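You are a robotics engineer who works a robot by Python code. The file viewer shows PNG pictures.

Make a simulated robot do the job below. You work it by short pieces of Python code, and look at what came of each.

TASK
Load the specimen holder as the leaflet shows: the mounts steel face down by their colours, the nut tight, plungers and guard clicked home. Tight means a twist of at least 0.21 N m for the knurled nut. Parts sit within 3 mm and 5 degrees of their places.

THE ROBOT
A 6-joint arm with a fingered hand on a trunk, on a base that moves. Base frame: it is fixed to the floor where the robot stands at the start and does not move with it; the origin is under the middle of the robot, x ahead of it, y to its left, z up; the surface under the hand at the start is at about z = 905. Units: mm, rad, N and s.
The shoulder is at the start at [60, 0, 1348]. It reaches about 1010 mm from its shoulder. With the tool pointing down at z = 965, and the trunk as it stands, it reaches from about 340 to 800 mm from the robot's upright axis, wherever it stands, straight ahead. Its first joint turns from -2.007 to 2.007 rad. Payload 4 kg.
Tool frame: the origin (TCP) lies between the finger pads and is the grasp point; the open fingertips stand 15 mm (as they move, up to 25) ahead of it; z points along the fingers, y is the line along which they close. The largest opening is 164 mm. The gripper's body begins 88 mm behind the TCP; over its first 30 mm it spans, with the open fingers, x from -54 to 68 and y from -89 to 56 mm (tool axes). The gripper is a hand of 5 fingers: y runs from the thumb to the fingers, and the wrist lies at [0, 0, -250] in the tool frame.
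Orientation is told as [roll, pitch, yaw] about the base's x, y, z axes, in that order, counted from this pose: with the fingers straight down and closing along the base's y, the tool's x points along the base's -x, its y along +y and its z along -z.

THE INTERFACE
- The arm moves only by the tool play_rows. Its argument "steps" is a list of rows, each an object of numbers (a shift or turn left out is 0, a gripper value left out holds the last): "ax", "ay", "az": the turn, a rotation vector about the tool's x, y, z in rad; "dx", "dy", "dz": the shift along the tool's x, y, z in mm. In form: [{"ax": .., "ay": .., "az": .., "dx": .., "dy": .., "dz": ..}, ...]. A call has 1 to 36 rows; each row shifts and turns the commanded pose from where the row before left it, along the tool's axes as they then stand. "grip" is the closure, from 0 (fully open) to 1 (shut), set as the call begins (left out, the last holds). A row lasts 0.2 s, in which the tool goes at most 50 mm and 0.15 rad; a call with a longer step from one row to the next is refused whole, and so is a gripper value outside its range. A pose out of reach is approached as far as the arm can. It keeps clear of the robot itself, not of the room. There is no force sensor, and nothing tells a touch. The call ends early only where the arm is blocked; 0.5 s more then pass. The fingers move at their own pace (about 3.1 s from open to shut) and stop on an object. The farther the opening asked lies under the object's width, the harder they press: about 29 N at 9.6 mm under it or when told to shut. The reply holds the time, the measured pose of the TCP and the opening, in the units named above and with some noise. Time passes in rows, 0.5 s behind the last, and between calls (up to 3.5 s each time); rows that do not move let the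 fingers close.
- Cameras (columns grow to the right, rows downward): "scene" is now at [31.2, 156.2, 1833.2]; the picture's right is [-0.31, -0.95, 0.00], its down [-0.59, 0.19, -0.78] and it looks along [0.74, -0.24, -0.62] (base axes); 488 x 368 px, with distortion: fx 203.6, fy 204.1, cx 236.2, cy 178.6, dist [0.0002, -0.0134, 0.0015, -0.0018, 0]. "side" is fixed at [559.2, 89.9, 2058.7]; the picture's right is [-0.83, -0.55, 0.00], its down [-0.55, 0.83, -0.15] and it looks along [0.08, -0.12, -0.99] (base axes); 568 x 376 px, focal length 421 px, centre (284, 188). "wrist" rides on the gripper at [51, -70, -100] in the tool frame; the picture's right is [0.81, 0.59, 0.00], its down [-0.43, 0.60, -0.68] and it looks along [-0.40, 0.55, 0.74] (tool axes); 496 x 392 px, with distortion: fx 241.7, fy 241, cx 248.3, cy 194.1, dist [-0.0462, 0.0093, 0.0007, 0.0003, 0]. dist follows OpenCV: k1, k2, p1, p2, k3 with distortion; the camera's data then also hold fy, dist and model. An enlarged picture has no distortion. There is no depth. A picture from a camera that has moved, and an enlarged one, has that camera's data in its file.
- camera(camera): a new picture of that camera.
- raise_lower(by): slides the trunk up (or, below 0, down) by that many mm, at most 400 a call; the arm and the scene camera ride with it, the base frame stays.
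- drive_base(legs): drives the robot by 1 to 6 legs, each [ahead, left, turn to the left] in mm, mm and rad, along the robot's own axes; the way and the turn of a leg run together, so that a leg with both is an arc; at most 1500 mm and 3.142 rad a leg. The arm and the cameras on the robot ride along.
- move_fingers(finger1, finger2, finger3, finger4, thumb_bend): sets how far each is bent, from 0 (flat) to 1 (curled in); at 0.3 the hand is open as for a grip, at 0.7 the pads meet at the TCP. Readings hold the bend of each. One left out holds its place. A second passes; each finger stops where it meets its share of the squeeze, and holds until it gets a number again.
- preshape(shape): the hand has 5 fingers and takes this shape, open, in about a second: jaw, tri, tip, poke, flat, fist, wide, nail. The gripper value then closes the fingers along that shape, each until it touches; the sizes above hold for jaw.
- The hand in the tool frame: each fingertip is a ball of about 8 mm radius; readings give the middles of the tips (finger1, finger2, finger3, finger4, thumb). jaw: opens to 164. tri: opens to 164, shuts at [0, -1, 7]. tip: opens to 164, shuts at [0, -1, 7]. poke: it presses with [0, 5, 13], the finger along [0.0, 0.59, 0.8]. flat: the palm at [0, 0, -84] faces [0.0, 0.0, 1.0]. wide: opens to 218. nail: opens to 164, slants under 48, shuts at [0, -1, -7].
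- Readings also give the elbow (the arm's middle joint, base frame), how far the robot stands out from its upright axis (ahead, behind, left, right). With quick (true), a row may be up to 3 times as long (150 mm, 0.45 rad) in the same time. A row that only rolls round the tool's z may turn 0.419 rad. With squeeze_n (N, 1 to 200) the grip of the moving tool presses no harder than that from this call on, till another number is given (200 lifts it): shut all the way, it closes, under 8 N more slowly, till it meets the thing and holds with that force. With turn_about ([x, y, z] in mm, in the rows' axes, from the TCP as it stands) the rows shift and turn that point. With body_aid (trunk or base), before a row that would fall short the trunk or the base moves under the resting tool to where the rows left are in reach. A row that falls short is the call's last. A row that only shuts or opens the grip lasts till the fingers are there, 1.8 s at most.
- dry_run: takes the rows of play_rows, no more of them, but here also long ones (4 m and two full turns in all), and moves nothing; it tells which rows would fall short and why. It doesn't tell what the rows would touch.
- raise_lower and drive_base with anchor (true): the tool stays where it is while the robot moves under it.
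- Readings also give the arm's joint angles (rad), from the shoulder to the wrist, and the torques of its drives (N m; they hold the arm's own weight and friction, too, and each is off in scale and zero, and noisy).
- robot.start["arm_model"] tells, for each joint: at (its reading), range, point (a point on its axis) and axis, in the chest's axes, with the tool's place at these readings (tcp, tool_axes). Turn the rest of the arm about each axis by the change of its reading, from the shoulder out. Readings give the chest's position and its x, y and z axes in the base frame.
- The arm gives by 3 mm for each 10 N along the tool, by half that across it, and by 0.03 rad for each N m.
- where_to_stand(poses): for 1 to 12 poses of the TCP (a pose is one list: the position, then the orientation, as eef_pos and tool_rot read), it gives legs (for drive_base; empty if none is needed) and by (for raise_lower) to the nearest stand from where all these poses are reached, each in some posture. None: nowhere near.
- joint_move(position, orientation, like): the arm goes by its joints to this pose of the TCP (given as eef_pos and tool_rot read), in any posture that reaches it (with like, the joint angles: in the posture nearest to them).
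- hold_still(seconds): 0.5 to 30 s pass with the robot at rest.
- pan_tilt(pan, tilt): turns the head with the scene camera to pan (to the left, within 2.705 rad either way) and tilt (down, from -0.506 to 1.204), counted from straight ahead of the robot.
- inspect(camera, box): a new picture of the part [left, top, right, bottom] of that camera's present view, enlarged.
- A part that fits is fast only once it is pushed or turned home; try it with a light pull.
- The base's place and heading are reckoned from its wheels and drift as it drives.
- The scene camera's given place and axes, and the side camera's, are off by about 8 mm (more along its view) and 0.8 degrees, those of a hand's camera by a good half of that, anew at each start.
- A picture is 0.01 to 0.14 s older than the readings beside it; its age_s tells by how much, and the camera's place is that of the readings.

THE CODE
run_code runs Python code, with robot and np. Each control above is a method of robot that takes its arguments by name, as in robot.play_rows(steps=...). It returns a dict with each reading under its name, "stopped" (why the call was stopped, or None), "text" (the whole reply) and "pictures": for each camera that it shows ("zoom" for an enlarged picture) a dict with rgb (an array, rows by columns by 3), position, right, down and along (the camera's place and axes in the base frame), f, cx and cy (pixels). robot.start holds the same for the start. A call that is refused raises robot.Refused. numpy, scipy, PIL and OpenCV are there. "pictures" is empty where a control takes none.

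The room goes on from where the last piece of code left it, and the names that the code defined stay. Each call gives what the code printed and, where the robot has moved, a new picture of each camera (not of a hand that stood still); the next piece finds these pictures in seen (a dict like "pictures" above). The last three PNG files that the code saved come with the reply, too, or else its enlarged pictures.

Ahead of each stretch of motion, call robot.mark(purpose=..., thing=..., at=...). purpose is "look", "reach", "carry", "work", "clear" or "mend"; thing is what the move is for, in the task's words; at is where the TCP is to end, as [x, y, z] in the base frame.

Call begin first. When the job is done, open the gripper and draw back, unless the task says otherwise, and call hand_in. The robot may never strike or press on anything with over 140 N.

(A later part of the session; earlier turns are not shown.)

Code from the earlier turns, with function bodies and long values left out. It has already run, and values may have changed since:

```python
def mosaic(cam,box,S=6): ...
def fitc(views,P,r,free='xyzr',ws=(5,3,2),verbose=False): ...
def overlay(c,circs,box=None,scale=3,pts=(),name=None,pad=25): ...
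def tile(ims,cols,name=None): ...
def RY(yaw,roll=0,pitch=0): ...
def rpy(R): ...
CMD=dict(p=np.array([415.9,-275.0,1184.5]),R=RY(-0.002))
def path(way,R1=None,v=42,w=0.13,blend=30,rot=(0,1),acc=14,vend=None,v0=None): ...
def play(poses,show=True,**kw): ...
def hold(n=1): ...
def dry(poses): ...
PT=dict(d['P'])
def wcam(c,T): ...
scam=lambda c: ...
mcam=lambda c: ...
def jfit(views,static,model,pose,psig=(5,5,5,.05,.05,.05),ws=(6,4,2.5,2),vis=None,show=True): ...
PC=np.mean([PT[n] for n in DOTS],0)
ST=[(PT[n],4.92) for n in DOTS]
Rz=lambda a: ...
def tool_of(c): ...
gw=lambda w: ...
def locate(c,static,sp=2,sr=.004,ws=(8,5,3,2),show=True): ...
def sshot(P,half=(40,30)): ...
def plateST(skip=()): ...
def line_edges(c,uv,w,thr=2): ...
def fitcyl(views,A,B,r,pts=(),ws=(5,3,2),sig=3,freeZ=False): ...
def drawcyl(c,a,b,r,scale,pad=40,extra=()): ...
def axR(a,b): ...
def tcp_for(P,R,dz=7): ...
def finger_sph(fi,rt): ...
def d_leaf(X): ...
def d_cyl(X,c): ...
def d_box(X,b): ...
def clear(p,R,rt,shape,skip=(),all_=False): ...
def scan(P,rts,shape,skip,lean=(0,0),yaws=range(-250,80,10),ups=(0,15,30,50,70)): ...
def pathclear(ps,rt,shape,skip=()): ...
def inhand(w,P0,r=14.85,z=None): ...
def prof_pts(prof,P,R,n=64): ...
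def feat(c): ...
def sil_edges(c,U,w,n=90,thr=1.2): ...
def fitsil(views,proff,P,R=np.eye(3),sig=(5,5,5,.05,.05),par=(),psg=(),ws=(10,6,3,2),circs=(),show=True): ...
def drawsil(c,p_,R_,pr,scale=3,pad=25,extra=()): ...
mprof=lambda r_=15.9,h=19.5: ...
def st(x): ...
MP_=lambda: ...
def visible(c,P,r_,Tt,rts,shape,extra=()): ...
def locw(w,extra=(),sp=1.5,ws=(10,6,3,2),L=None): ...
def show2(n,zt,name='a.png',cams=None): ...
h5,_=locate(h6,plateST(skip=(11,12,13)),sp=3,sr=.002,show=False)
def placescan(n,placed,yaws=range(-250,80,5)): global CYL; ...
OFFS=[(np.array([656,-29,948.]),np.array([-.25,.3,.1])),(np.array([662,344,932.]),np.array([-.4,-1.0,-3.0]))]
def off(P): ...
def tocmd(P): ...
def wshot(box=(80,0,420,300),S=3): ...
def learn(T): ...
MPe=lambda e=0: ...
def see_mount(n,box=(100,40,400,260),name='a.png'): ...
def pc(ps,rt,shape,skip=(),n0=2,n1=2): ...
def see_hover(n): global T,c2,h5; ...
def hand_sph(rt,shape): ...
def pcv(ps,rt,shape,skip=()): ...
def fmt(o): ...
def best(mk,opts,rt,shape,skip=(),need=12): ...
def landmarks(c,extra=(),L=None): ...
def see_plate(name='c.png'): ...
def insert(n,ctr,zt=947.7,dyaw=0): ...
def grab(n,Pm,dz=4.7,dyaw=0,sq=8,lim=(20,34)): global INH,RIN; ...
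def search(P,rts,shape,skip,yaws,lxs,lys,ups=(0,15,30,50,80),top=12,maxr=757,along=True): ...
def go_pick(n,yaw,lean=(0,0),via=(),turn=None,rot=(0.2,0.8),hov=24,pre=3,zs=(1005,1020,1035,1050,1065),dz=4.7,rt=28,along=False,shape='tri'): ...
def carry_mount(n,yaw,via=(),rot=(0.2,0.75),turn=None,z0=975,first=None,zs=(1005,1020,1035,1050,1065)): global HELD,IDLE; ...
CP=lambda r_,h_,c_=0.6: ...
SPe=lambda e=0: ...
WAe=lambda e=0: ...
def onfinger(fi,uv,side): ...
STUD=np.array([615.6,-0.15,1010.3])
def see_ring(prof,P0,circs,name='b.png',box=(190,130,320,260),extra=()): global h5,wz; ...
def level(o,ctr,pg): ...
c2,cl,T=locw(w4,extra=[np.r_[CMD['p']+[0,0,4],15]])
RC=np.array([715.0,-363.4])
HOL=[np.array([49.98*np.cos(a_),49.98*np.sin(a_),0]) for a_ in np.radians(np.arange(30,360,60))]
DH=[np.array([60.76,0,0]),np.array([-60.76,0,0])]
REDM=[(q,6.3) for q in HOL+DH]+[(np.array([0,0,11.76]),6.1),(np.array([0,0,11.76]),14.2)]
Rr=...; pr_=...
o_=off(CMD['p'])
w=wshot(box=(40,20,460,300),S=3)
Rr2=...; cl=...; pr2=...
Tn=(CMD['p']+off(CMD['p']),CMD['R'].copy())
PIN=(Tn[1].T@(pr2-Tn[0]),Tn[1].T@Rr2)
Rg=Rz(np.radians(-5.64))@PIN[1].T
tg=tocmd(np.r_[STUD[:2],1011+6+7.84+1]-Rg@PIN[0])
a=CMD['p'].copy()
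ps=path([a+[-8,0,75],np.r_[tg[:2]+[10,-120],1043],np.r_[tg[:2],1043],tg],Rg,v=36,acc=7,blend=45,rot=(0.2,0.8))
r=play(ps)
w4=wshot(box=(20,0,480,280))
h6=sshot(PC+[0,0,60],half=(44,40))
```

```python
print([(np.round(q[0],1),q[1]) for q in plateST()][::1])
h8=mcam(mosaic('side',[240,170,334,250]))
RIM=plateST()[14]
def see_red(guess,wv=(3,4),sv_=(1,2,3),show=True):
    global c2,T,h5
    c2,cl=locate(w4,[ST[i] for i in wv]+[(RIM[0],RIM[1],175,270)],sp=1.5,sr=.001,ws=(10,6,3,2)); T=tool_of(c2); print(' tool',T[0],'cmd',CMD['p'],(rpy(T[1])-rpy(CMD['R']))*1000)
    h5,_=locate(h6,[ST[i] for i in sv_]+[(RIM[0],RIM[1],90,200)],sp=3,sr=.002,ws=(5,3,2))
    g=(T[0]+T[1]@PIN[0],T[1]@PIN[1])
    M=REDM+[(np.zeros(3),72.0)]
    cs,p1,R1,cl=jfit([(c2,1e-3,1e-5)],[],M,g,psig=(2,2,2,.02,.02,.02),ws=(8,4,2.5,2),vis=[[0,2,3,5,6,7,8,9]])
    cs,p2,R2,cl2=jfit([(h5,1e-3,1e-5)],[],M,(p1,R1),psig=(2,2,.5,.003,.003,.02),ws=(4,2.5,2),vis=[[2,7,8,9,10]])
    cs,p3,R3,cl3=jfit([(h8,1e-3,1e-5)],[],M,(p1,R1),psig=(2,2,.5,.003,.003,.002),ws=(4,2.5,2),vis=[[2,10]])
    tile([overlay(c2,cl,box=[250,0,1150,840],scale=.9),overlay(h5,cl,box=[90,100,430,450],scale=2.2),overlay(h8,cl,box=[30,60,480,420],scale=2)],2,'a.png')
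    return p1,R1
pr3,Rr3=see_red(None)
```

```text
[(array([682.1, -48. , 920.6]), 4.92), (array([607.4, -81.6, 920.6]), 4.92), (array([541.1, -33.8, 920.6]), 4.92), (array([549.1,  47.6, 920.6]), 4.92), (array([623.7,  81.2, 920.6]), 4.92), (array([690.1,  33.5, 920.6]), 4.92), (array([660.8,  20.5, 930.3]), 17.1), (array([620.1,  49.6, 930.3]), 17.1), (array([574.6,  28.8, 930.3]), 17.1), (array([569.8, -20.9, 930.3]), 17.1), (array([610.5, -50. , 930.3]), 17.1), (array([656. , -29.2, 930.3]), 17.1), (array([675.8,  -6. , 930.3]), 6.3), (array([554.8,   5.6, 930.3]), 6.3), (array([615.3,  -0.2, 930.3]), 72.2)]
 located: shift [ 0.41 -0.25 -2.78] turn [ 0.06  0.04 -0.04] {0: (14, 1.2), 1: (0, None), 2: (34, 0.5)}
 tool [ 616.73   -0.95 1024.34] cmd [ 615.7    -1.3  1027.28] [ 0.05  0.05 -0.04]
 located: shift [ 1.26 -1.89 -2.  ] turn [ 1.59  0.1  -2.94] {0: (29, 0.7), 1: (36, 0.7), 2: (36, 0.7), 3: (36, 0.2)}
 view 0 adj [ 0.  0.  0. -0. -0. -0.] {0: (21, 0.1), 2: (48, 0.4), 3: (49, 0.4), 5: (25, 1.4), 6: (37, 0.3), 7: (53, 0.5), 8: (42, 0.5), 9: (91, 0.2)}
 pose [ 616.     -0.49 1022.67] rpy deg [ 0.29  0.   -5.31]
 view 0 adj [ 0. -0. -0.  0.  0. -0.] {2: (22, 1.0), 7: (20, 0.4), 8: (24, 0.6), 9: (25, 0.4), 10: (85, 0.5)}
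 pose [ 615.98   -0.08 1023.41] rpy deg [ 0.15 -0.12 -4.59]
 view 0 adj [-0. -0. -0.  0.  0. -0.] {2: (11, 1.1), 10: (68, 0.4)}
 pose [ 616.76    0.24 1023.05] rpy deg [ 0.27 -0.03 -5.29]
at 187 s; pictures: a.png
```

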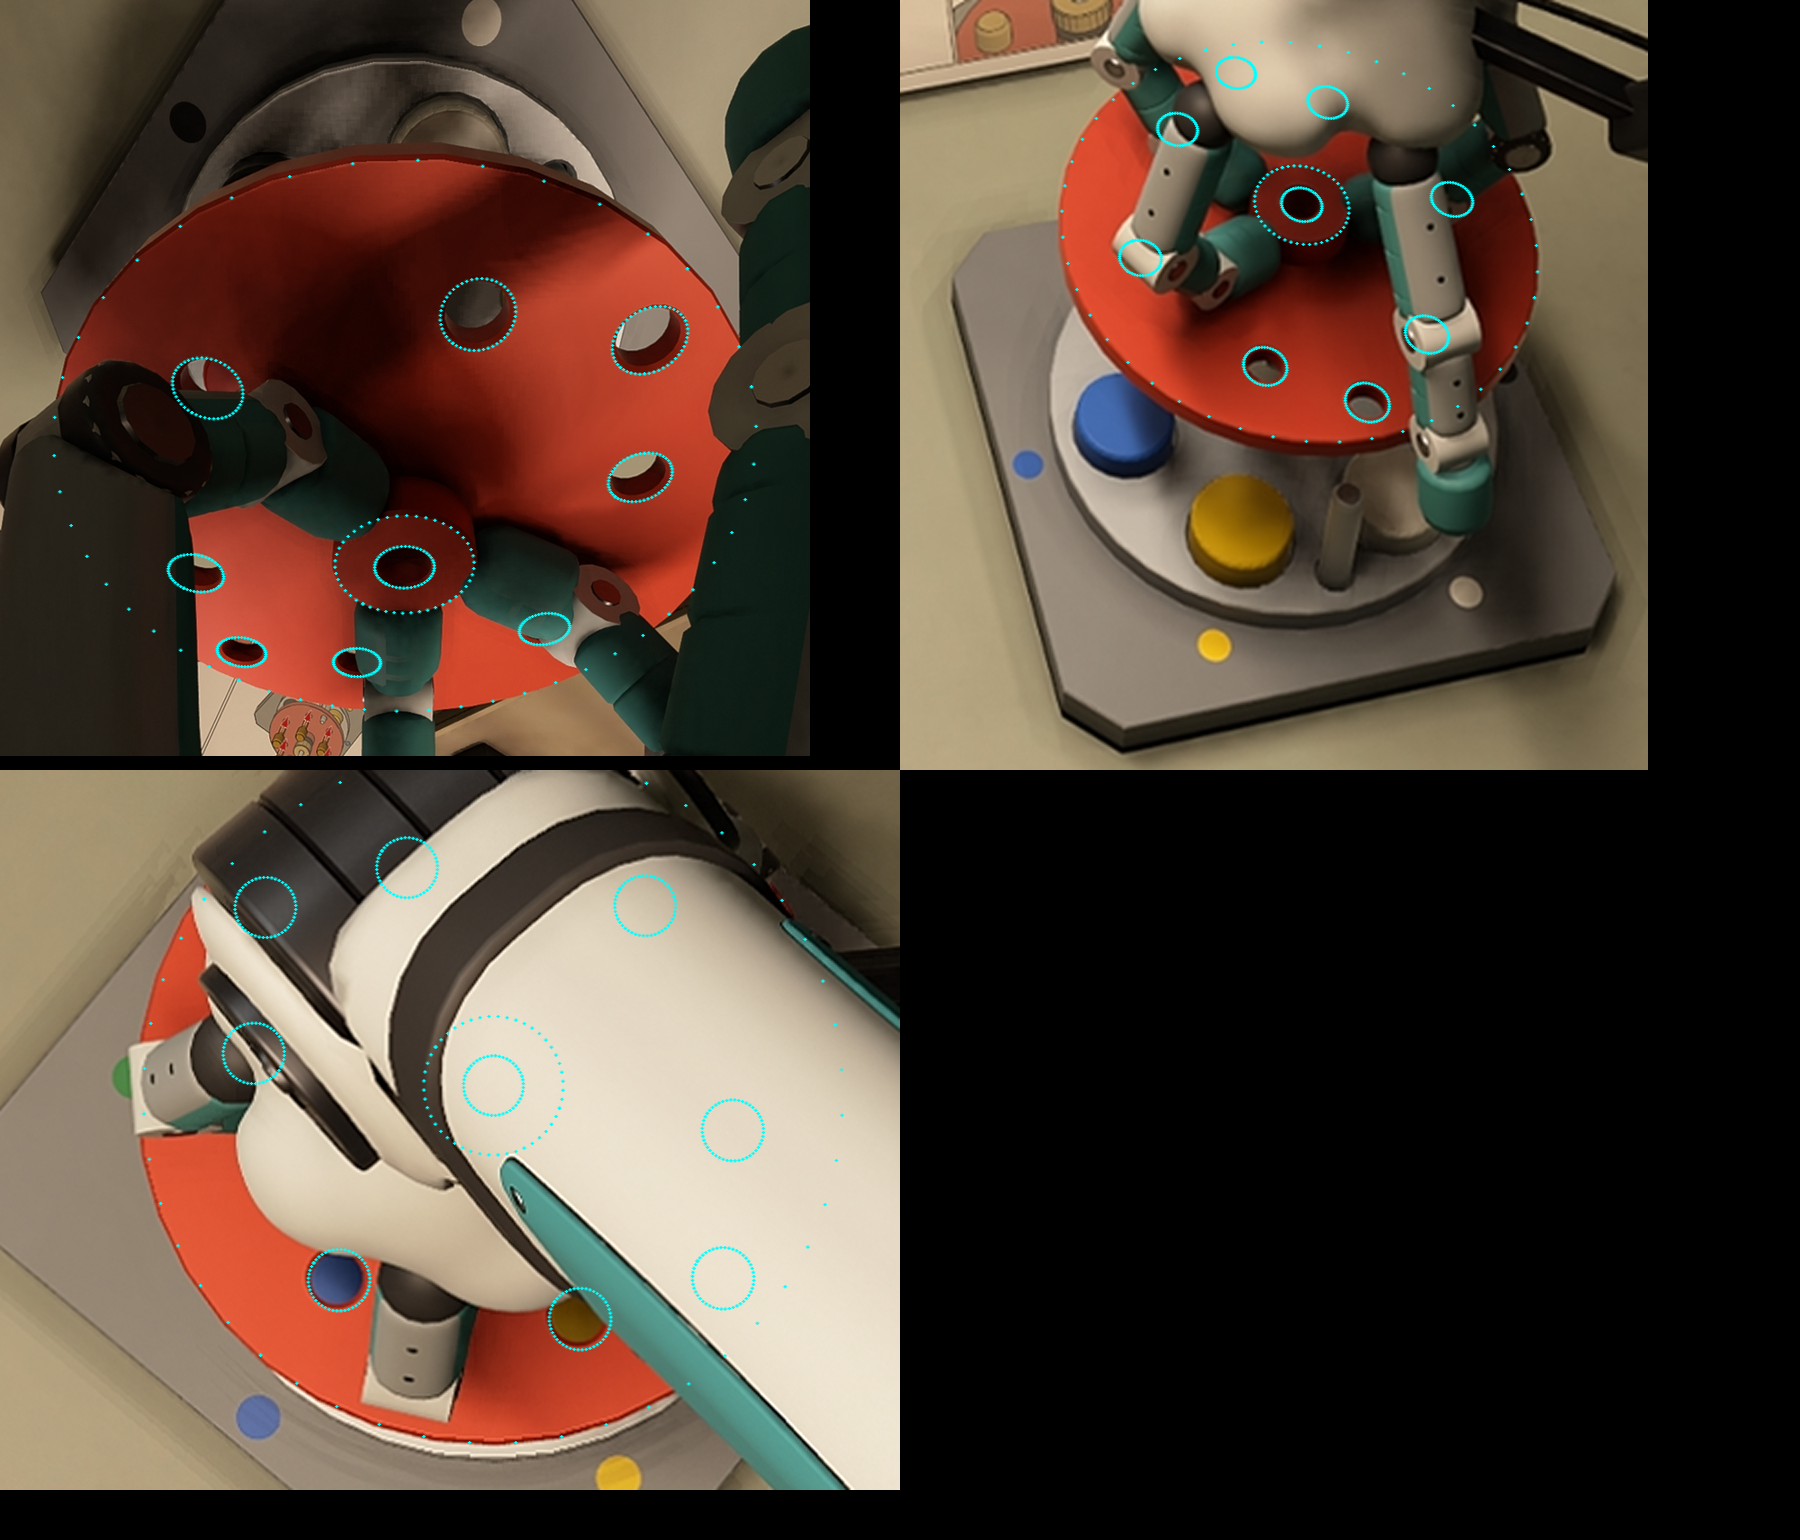

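```python
pr3,Rr3=see_red(None,wv=(1,2),sv_=(2,3,4))
```

```text
located: shift [ 0.41 -0.41 -1.98] turn [-0.09 -0.41  1.26] {0: (36, 0.9), 1: (28, 0.2), 2: (33, 0.5)}
 tool [ 616.69   -1.03 1025.17] cmd [ 615.7    -1.3  1027.28] [ 0.02 -0.42  1.26]
 located: shift [ 0.81 -1.86 -1.39] turn [ 0.93  0.46 -1.3 ] {0: (36, 0.8), 1: (36, 0.7), 2: (35, 0.3), 3: (36, 0.2)}
 view 0 adj [ 0.  0.  0. -0. -0. -0.] {0: (21, 0.1), 2: (48, 0.4), 3: (49, 0.4), 5: (25, 1.4), 6: (37, 0.3), 7: (53, 0.5), 8: (42, 0.5), 9: (91, 0.2)}
 pose [ 615.97   -0.56 1023.49] rpy deg [ 0.29 -0.02 -5.24]
 view 0 adj [ 0. -0. -0.  0.  0. -0.] {2: (19, 0.8), 7: (22, 0.7), 8: (24, 0.6), 9: (25, 0.4), 10: (87, 0.5)}
 pose [ 615.64    0.33 1024.2 ] rpy deg [ 0.16 -0.16 -5.8 ]
 view 0 adj [-0. -0. -0. -0.  0. -0.] {2: (12, 1.0), 10: (70, 0.4)}
 pose [ 616.76    0.27 1023.82] rpy deg [ 0.27 -0.06 -5.22]
at 187 s; pictures: a.png
```

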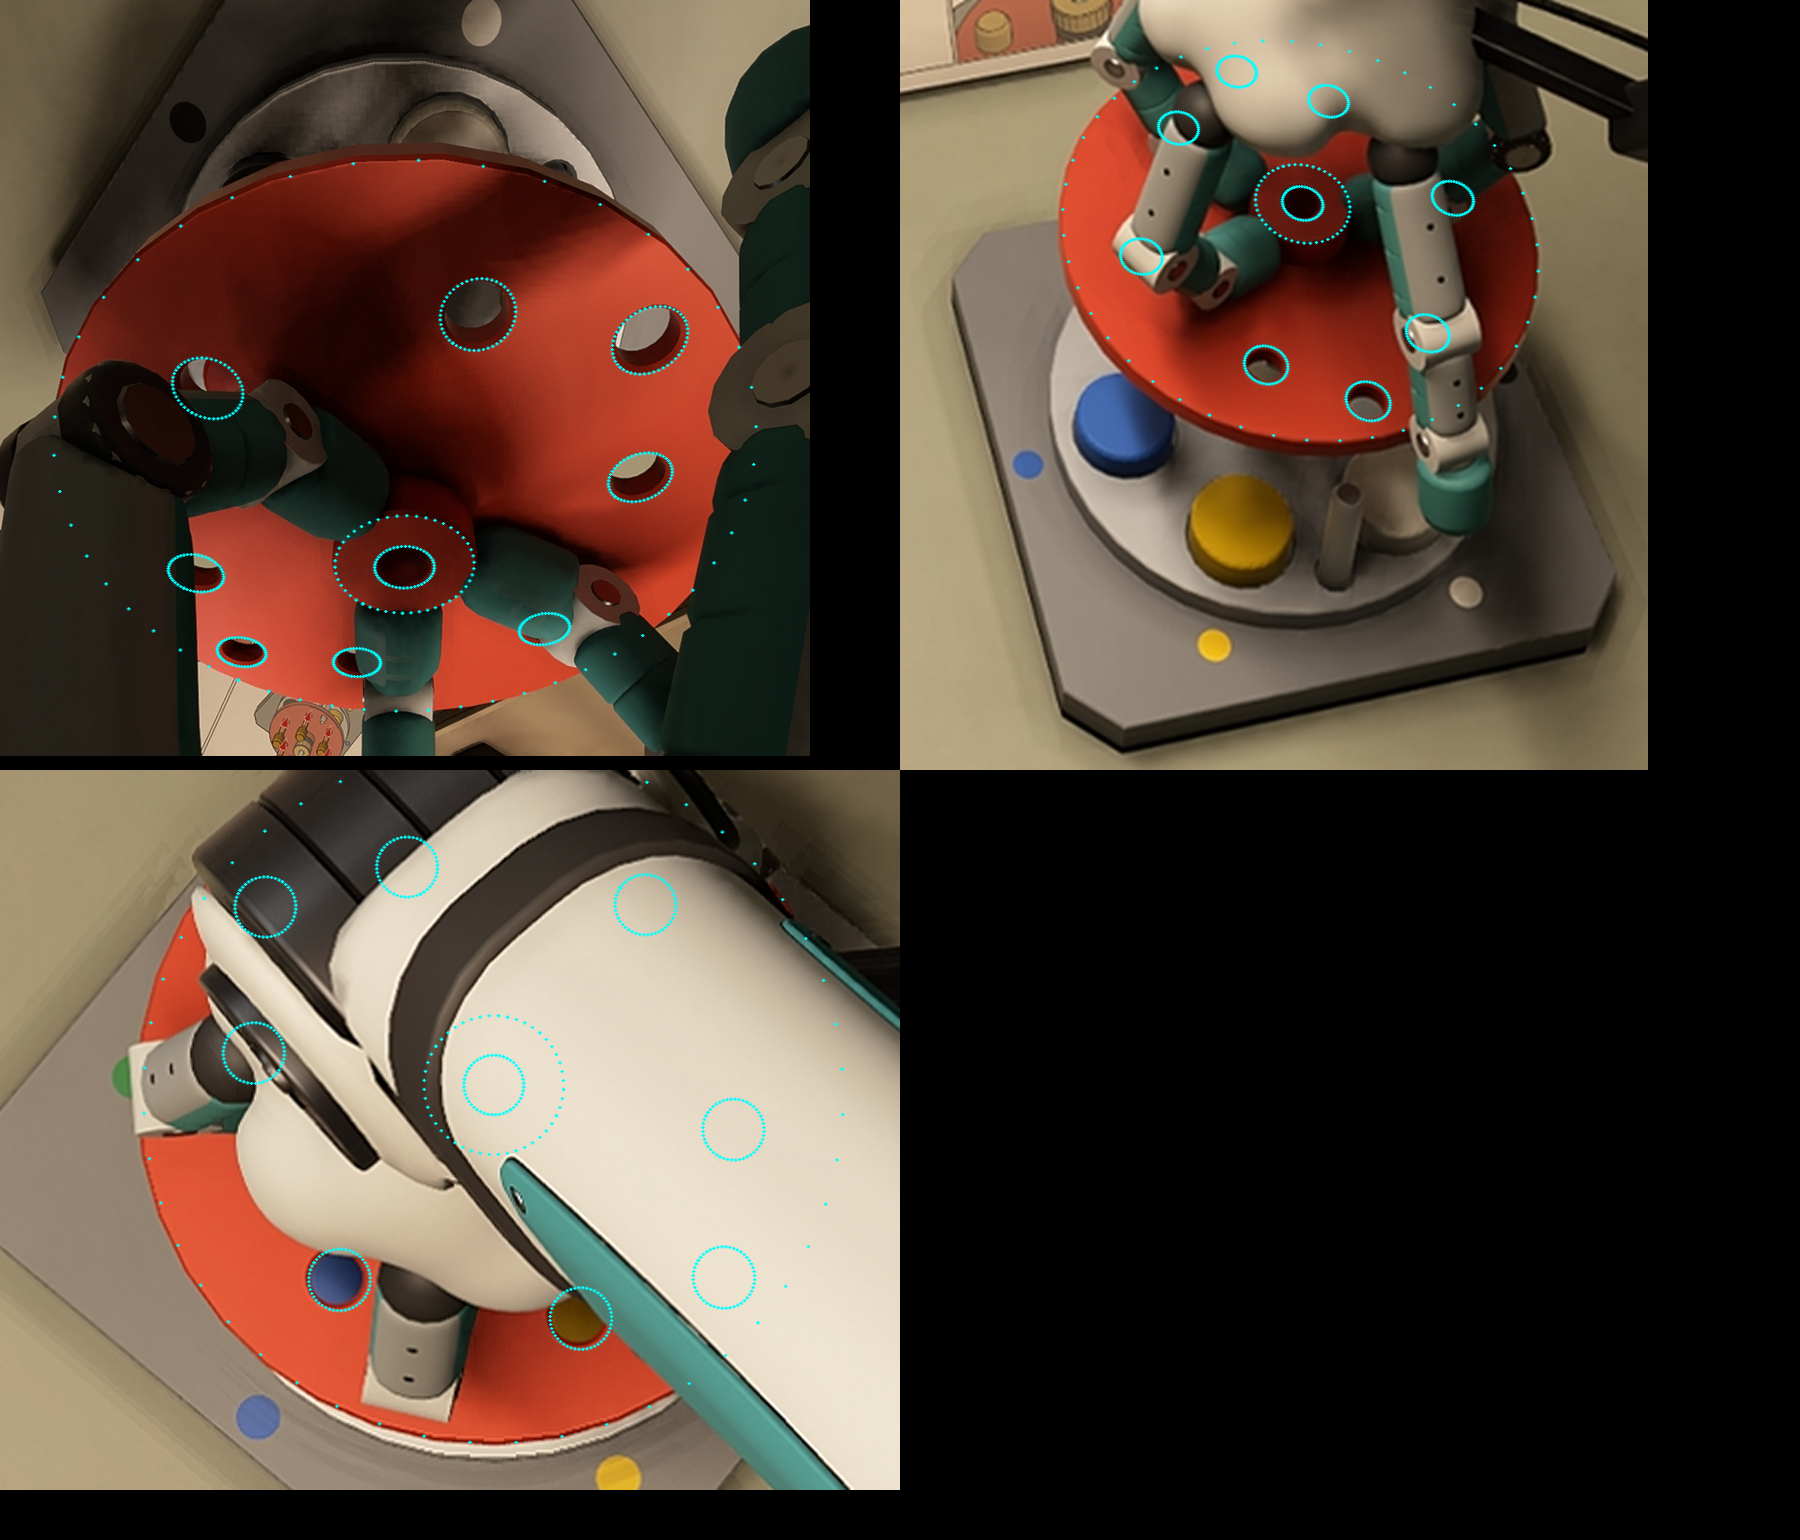

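```python
Q=Rz(np.radians(-5.6))@Rr3.T; pc_=np.array([616.0,-0.25,1023.6])
tg=CMD['p']+(np.array([615.65,-0.1,983.8])+Q@(T[0]-pc_)-T[0]); Rg=Q@CMD['R']
r=play(path([tg+[0,0,37.5],tg],Rg,v=6,acc=2.5,blend=1.5,rot=(0,.08))); assert r['stopped'] is None; print(r['fingertips'])
w4=wshot(box=(20,0,480,280)); h6=sshot(PC+[0,0,60],half=(44,40)); h8=mcam(mosaic('side',[240,170,334,250]))
pr3,Rr3=see_red(None,wv=(1,2),sv_=(2,3,4))
```

```text
t 188.9 stopped None pos [617.9, 2.3, 985.4] cmd [615.4  -1.1 987.5] rot [-0.01, 0.01, -0.27] cmdrot [-0.01, 0.01, -0.278] w 25.2 q [0.274, 0.387, 0.0, 2.162, -0.012, 0.602, -1.562] tq [-0.43, -18.68, 0.84, -5.99, -0.09, -0.09, 0.06]
[[90.6, -29.1, 5.7], [13.2, 16.7, -8.0], [-12.0, 17.1, -7.8], [-88.8, -28.4, 5.5], [-0.5, -18.8, -7.7]]
 located: shift [ 0.18  0.02 -1.07] turn [ 0.34 -0.49 -0.  ] {0: (36, 0.7), 1: (36, 0.4), 2: (31, 0.6)}
 tool [616.2   -0.49 986.31] cmd [615.35  -1.14 987.48] [ 0.46 -0.38  0.  ]
 located: shift [-0.19 -1.12  0.66] turn [ 0.01  0.81 -0.17] {0: (26, 1.2), 1: (36, 0.8), 2: (35, 0.4), 3: (34, 0.2)}
 view 0 adj [ 0.  0.  0. -0. -0. -0.] {0: (20, 0.1), 2: (48, 0.4), 3: (52, 0.5), 5: (26, 1.5), 6: (36, 0.2), 7: (54, 0.5), 8: (39, 0.8), 9: (81, 0.2)}
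 pose [615.46  -0.06 984.59] rpy deg [ 0.04  0.02 -5.65]
 view 0 adj [-0. -0. -0.  0.  0. -0.] {2: (22, 1.0), 7: (21, 0.5), 8: (23, 0.9), 9: (25, 0.6), 10: (76, 0.8)}
 pose [615.5    0.15 985.01] rpy deg [-0.03 -0.05 -4.82]
 view 0 adj [-0. -0. -0. -0.  0. -0.] {2: (9, 1.7), 10: (67, 0.4)}
 pose [616.34   0.37 984.7 ] rpy deg [ 0.05 -0.   -5.63]
at 189 s; pictures: scene, wrist, side, a.png
```

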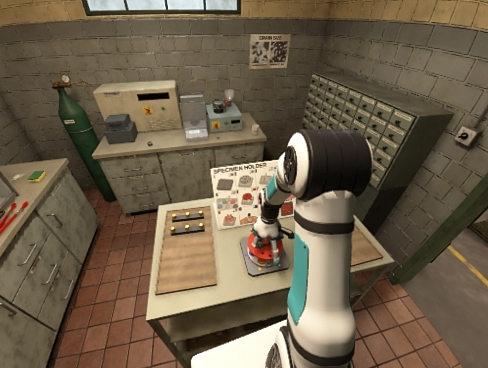

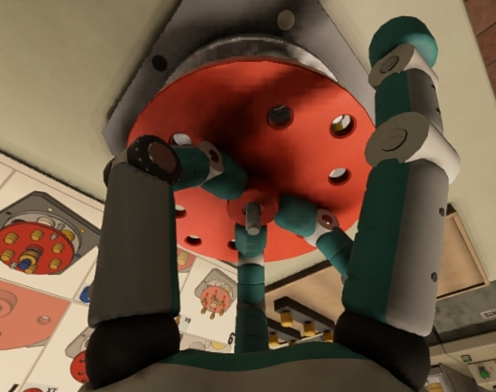

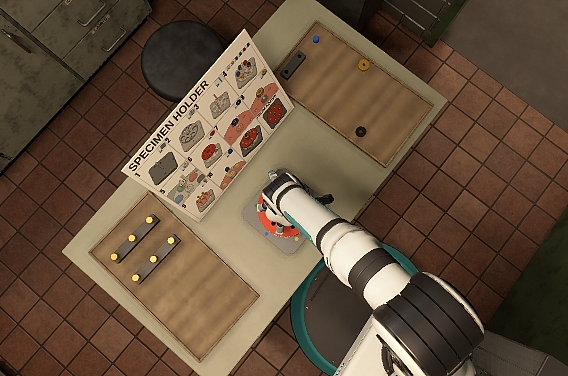

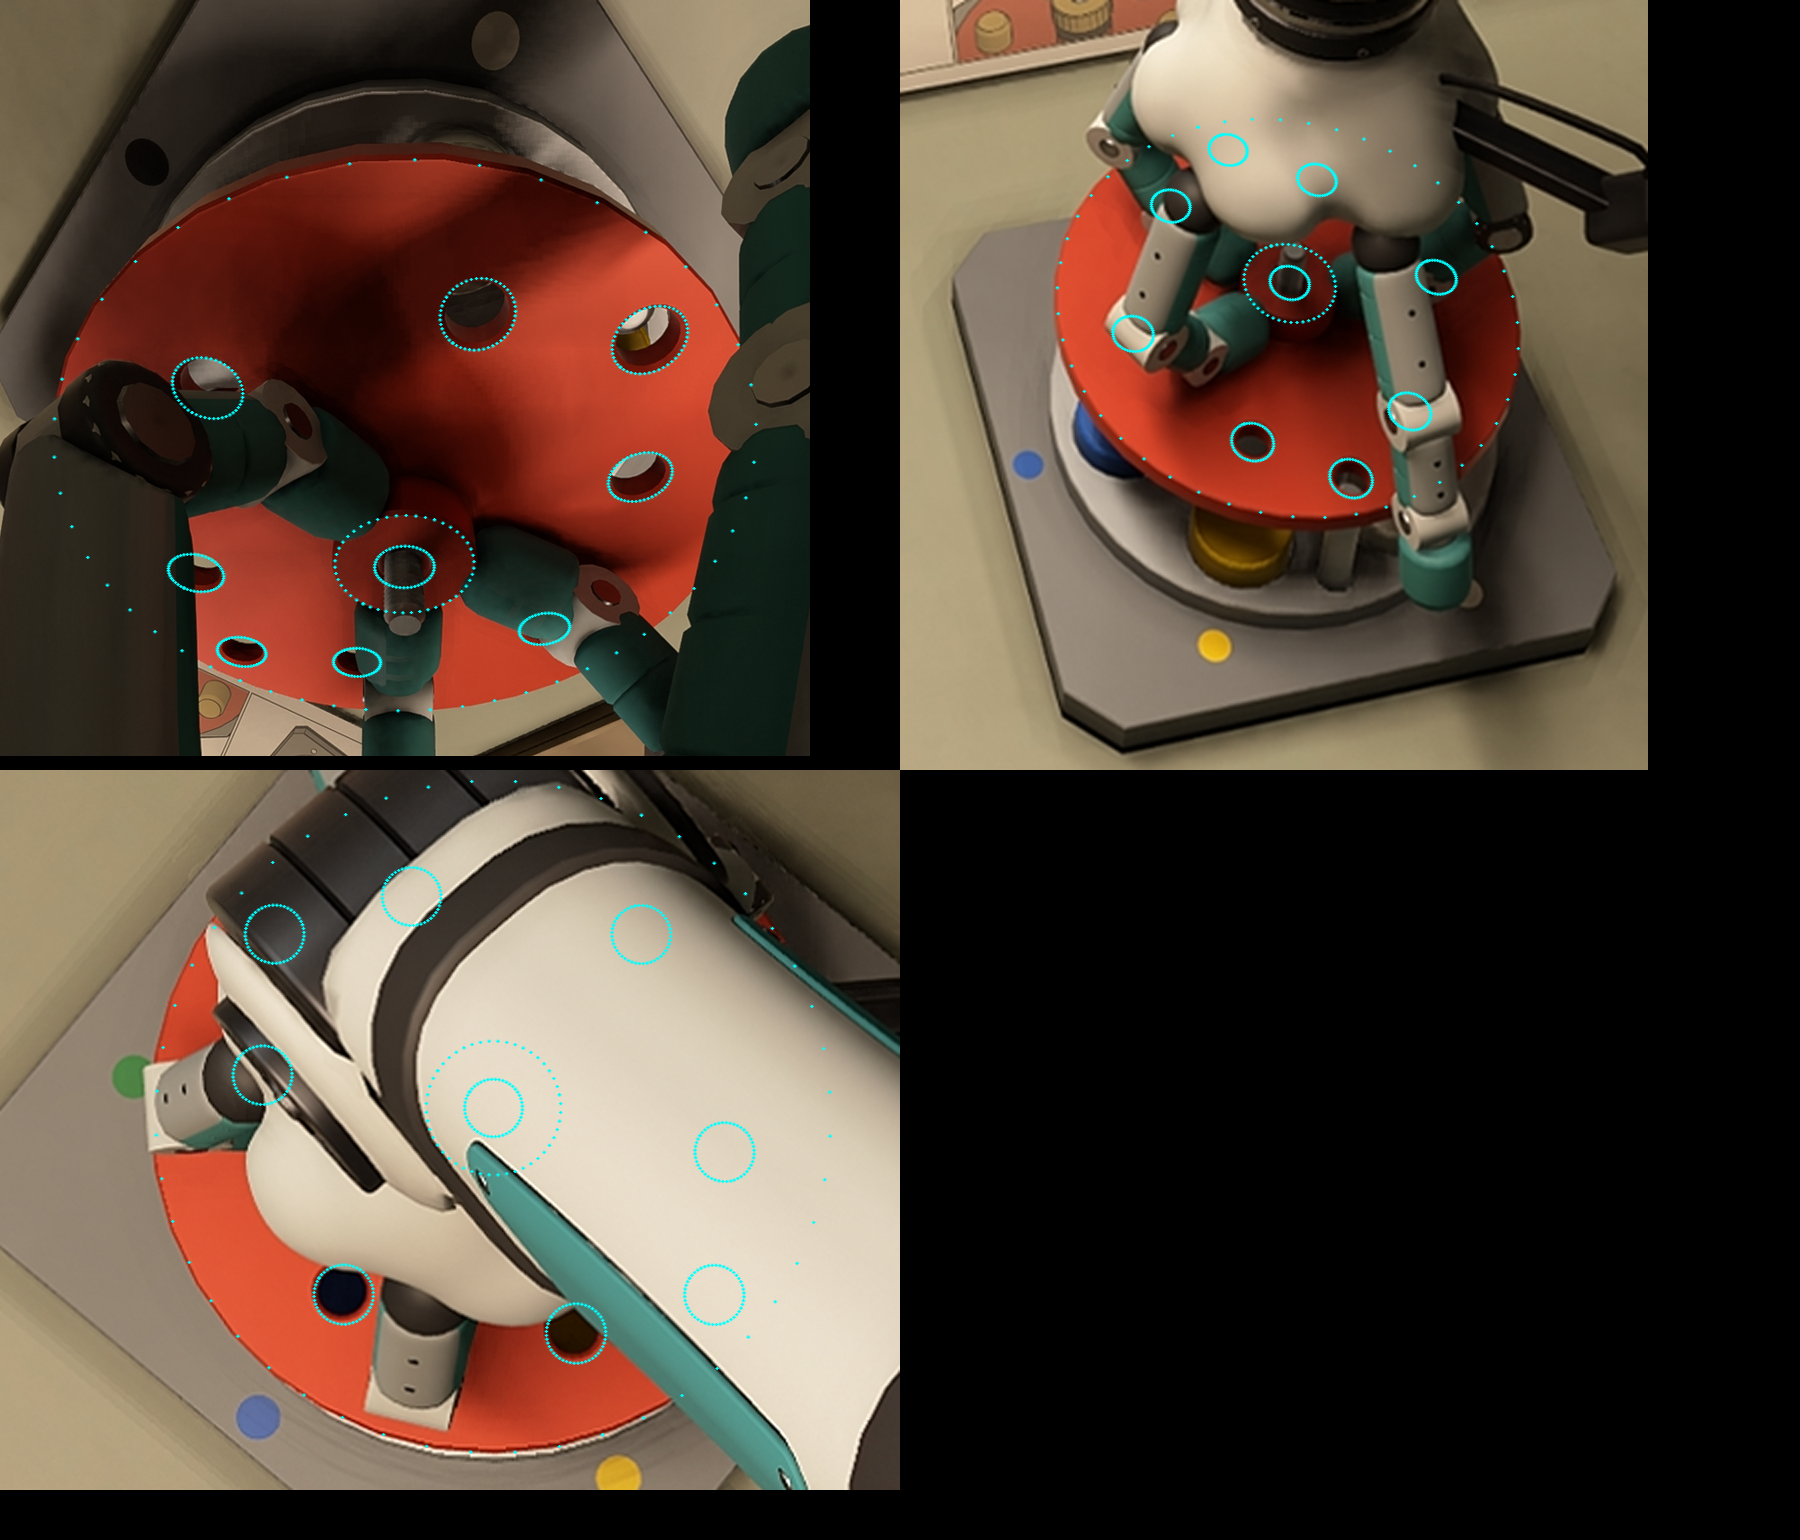

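```python
wz=wcam(mosaic('wrist',[305,90,385,155],S=6),T)
Hn=pr3+Rr3@DH[1]
overlay(wz,[np.r_[Hn,6.3],np.r_[Hn-[0,0,7.0],5.5],np.r_[Hn[:2],972.8,3.2],np.r_[Hn[:2],971.2,4.9]],box=[100,80,380,330],scale=4,name='a.png'); print(Hn)
```

```text
[554.99   5.92 984.61]
at 189 s; pictures: a.png
```

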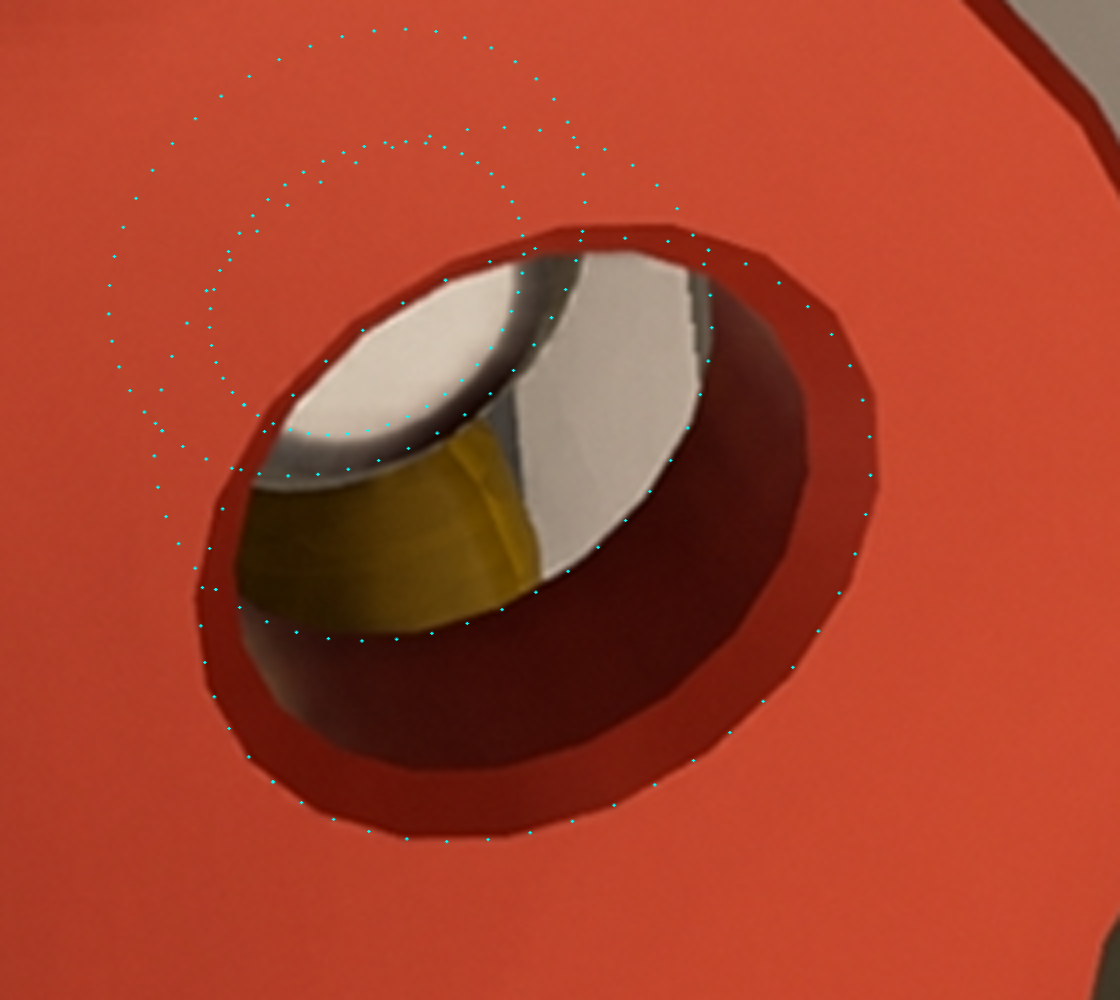

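```python
tg=CMD['p']+np.array([0.25,-0.05,-21.6])
r=play(path([tg],v=3.5,acc=2,vend=1)); assert r['stopped'] is None; print(r['fingertips'])
w4=wshot(box=(20,0,480,280)); h6=sshot(PC+[0,0,60],half=(44,40)); h8=mcam(mosaic('side',[240,170,334,250]))
pr3,Rr3=see_red(None,wv=(1,2),sv_=(3,4))
```

```text
t 190.5 stopped None pos [617.4, -0.5, 965.4] cmd [615.6  -1.2 965.9] rot [-0.01, 0.01, -0.27] cmdrot [-0.01, 0.01, -0.278] w 25.3 q [0.274, 0.438, 0.0, 2.157, -0.014, 0.557, -1.56] tq [-0.16, -16.68, 0.82, -5.66, -0.21, -0.3, 0.04]
[[90.6, -29.1, 5.7], [13.2, 16.7, -8.0], [-12.0, 17.1, -7.8], [-88.8, -28.4, 5.5], [-0.5, -18.8, -7.7]]
 located: shift [-0.09  0.    0.23] turn [ 0.44 -0.57 -0.19] {0: (36, 0.8), 1: (36, 0.5), 2: (31, 0.6)}
 tool [616.2   -0.56 966.02] cmd [615.6   -1.19 965.88] [ 0.58 -0.43 -0.18]
 located: shift [ 0.15 -1.31 -0.19] turn [-0.4   0.78  0.6 ] {0: (36, 0.9), 1: (35, 0.4), 2: (35, 0.2)}
 view 0 adj [ 0.  0.  0.  0. -0. -0.] {0: (20, 0.1), 2: (48, 0.2), 3: (46, 0.7), 5: (26, 1.4), 6: (33, 0.5), 7: (43, 0.8), 8: (36, 0.6), 9: (86, 0.2)}
 pose [615.4   -0.21 964.27] rpy deg [-0.15  0.1  -5.5 ]
 view 0 adj [ 0. -0. -0.  0.  0. -0.] {2: (24, 1.1), 7: (20, 0.6), 8: (22, 0.5), 9: (21, 0.5), 10: (85, 0.6)}
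 pose [615.39   0.03 964.68] rpy deg [-0.2   0.09 -5.21]
 view 0 adj [-0. -0. -0. -0.  0. -0.] {2: (13, 1.3), 10: (65, 0.5)}
 pose [616.61   0.18 964.32] rpy deg [-0.13  0.09 -5.47]
at 191 s; pictures: scene, wrist, side, a.png
```

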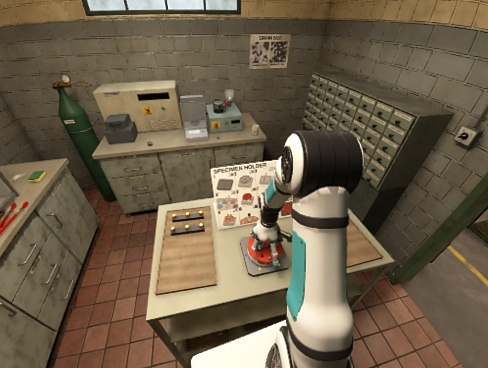

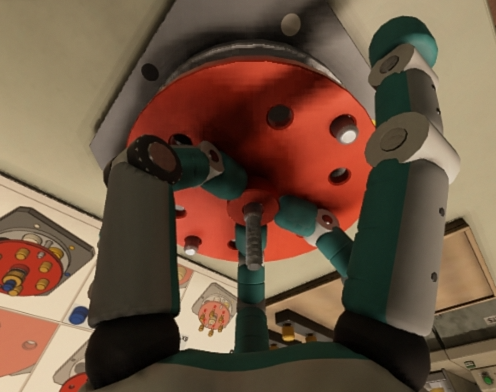

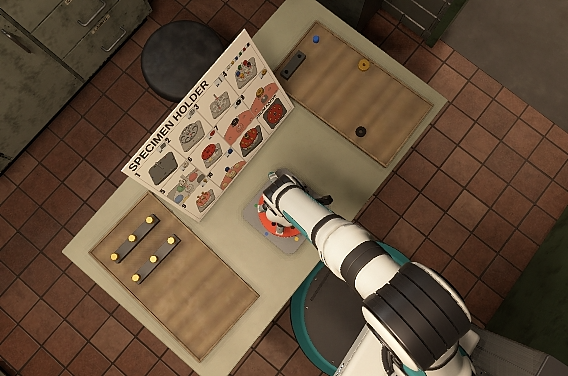

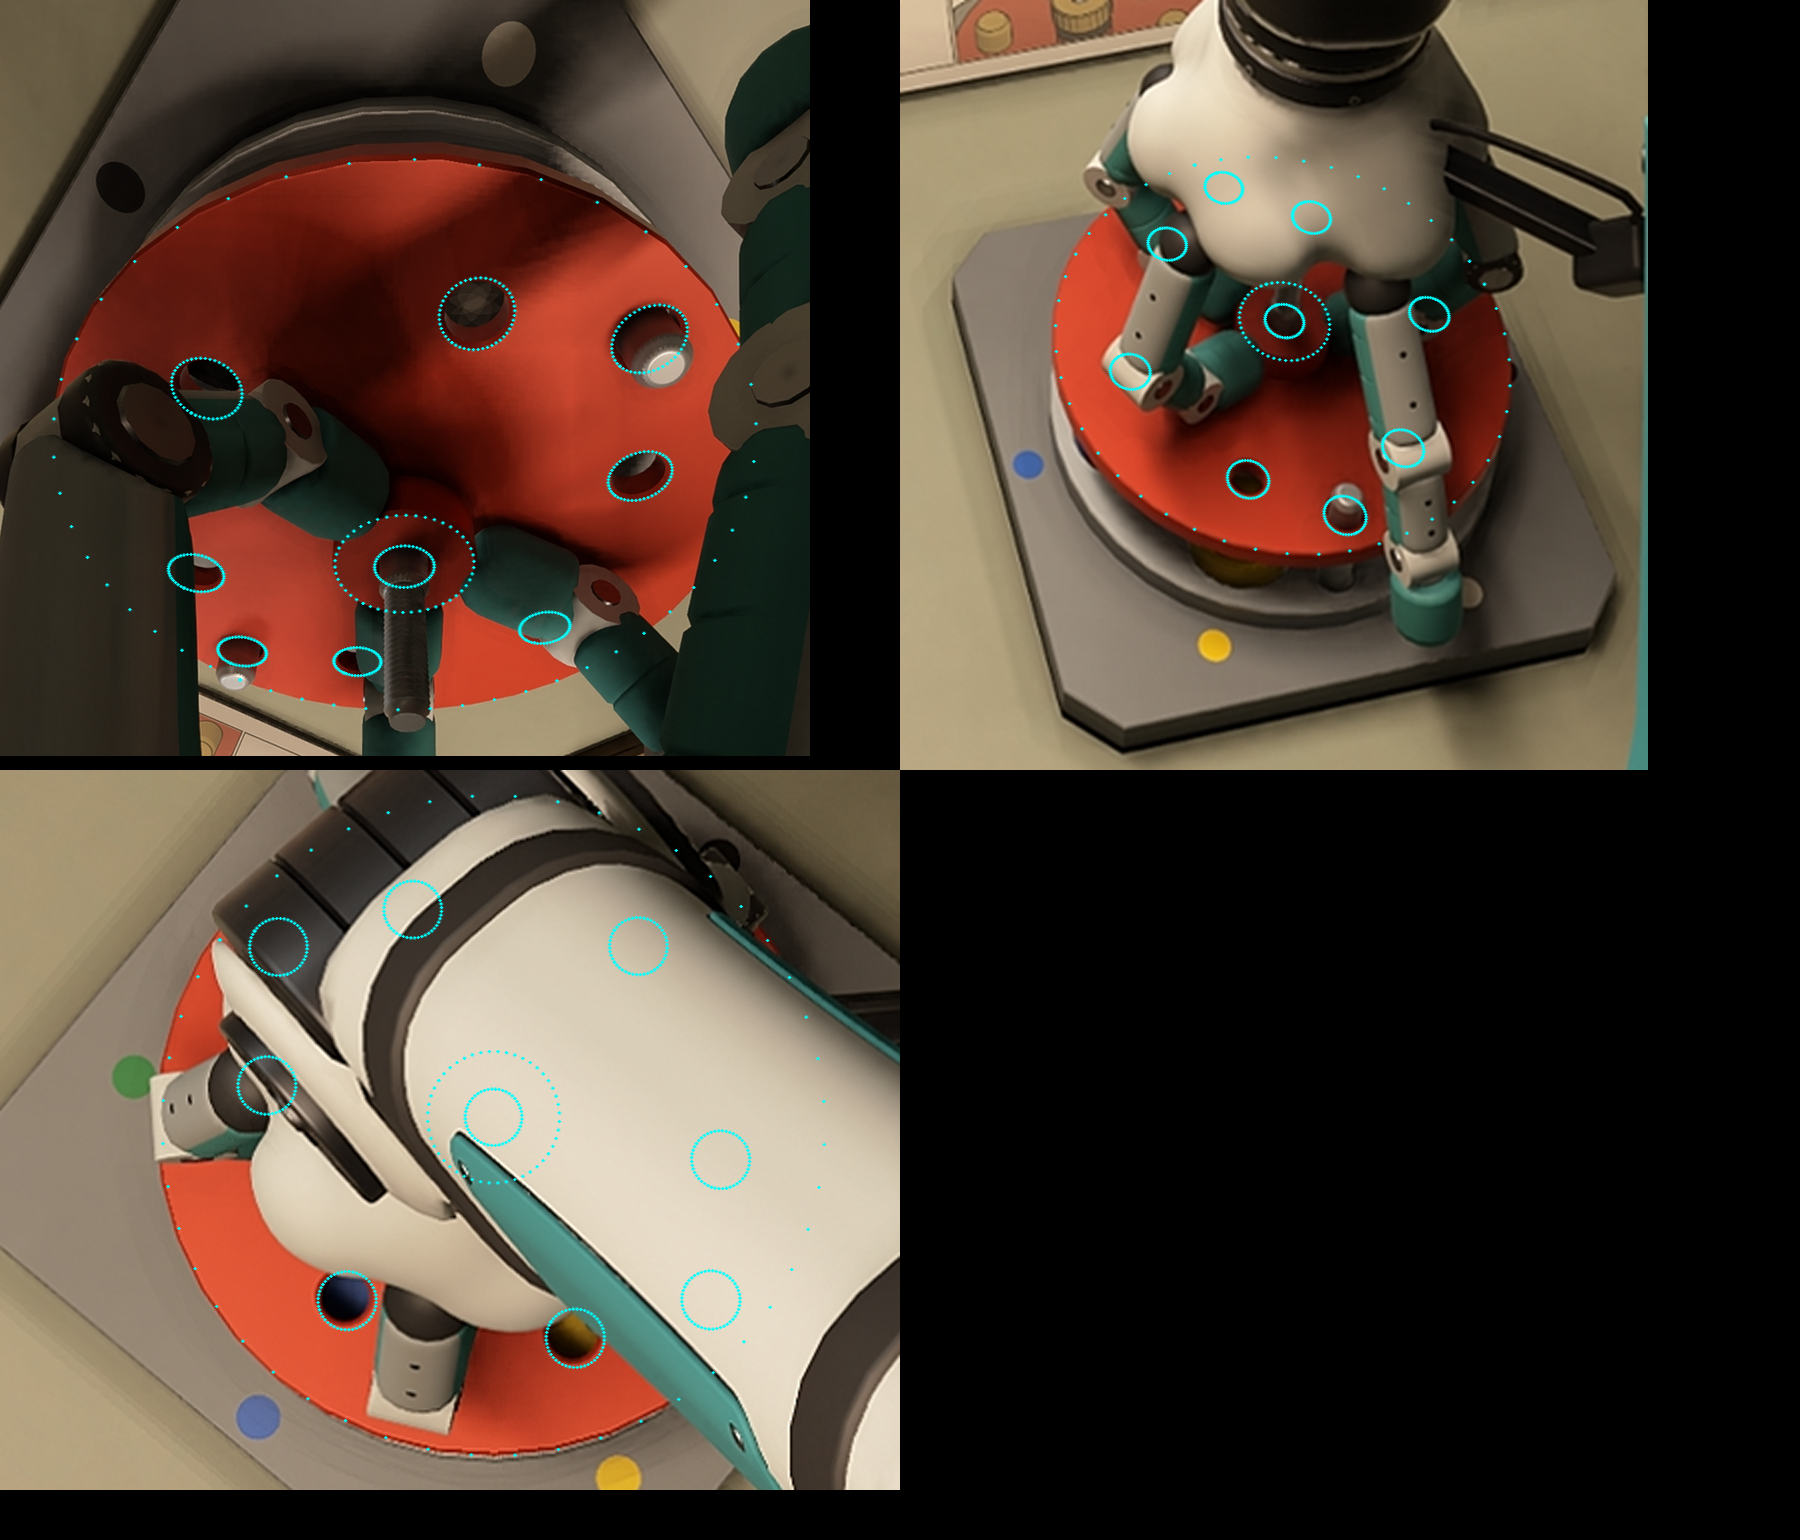

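```python
learn(T); RP=(pr3.copy(),Rr3.copy())
a=CMD['p'].copy(); Rg=RY(np.radians(-96)); tg=tocmd(np.r_[PT['wa'][:2],933])
ps=hold(3)+path([a+[0,0,80],np.r_[tg[:2]+[8,50],1015],np.r_[tg[:2],970],tg],Rg,v=46,acc=12,blend=22,rot=(0.2,0.88),w=0.145)
print(len(ps),dry(ps)[:30])
robot.mark(purpose='reach',thing='washer',at=[float(tg[0]),float(tg[1]),913.])
r=play(ps,grip=gw(40)); print(r['fingertips'])
h7=mcam(mosaic('side',[240,172,334,240]))
cs,p_,R_,cl=jfit([(h7,1e-3,1e-5)],[],[(q[0],q[1]-.2) for q in REDM[:6]]+REDM[9:]+[(np.zeros(3),72.3)],RP,psig=(2,2,.05,.001,.001,.02),ws=(4,2.5,2)); RPS=(p_,R_)
overlay(h7,cl,box=[60,0,500,400],scale=2.5,name='c.png')
w=wshot(box=(120,60,380,280),S=5)
qw=fitsil([w],WAe,PT['wa'],sig=(2,2,.02,1e-4,1e-4),par=(0,),psg=(.3,),ws=(12,8,5,3,2))
qw2=fitsil([w],WAe,PT['wa'],sig=(2,2,2,1e-4,1e-4),par=(0,),psg=(.02,),ws=(12,8,5,3,2))
overlay(w,[np.r_[qw[0]+[0,0,z],r_] for z,r_ in WAe()],box=[0,0,3000,3000],scale=.9,name='a.png')
```

```text
20 every row is in reach
fingerti
t 196.4 stopped None pos [567.9, -300.8, 932.1] cmd [ 563.8 -301.7  933.6] rot [0.002, -0.004, -1.668] cmdrot [0.0, 0.0, -1.676] w 39.4 q [0.859, 0.733, 0.0, 1.731, 0.0, 0.672, -0.759] tq [-0.87, -23.44, 0.8, -5.84, -0.16, -0.08, 0.16]
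[[112.7, -36.4, -11.0], [16.2, 22.3, -6.6], [-15.9, 23.5, -7.1], [-112.2, -36.4, -9.4], [0.1, -27.9, -7.3]]
 view 0 adj [-0.  0. -0.  0.  0. -0.] {0: (21, 0.2), 1: (23, 0.4), 2: (23, 0.4), 3: (18, 0.3), 4: (12, 0.4), 5: (24, 0.2), 6: (49, 0.5), 7: (119, 0.4)}
 pose [616.78  -0.73 964.28] rpy deg [-0.16  0.08 -5.57]
 fit [ 563.4  -300.91  920.1 ] tilt deg [ 0. -0.] par [0.07] n 64 in 60
 fit [ 563.1  -300.64  920.59] tilt deg [-0. -0.] par [0.] n 64 in 60
at 196 s; pictures: scene, wrist, side, c.png, a.png
```

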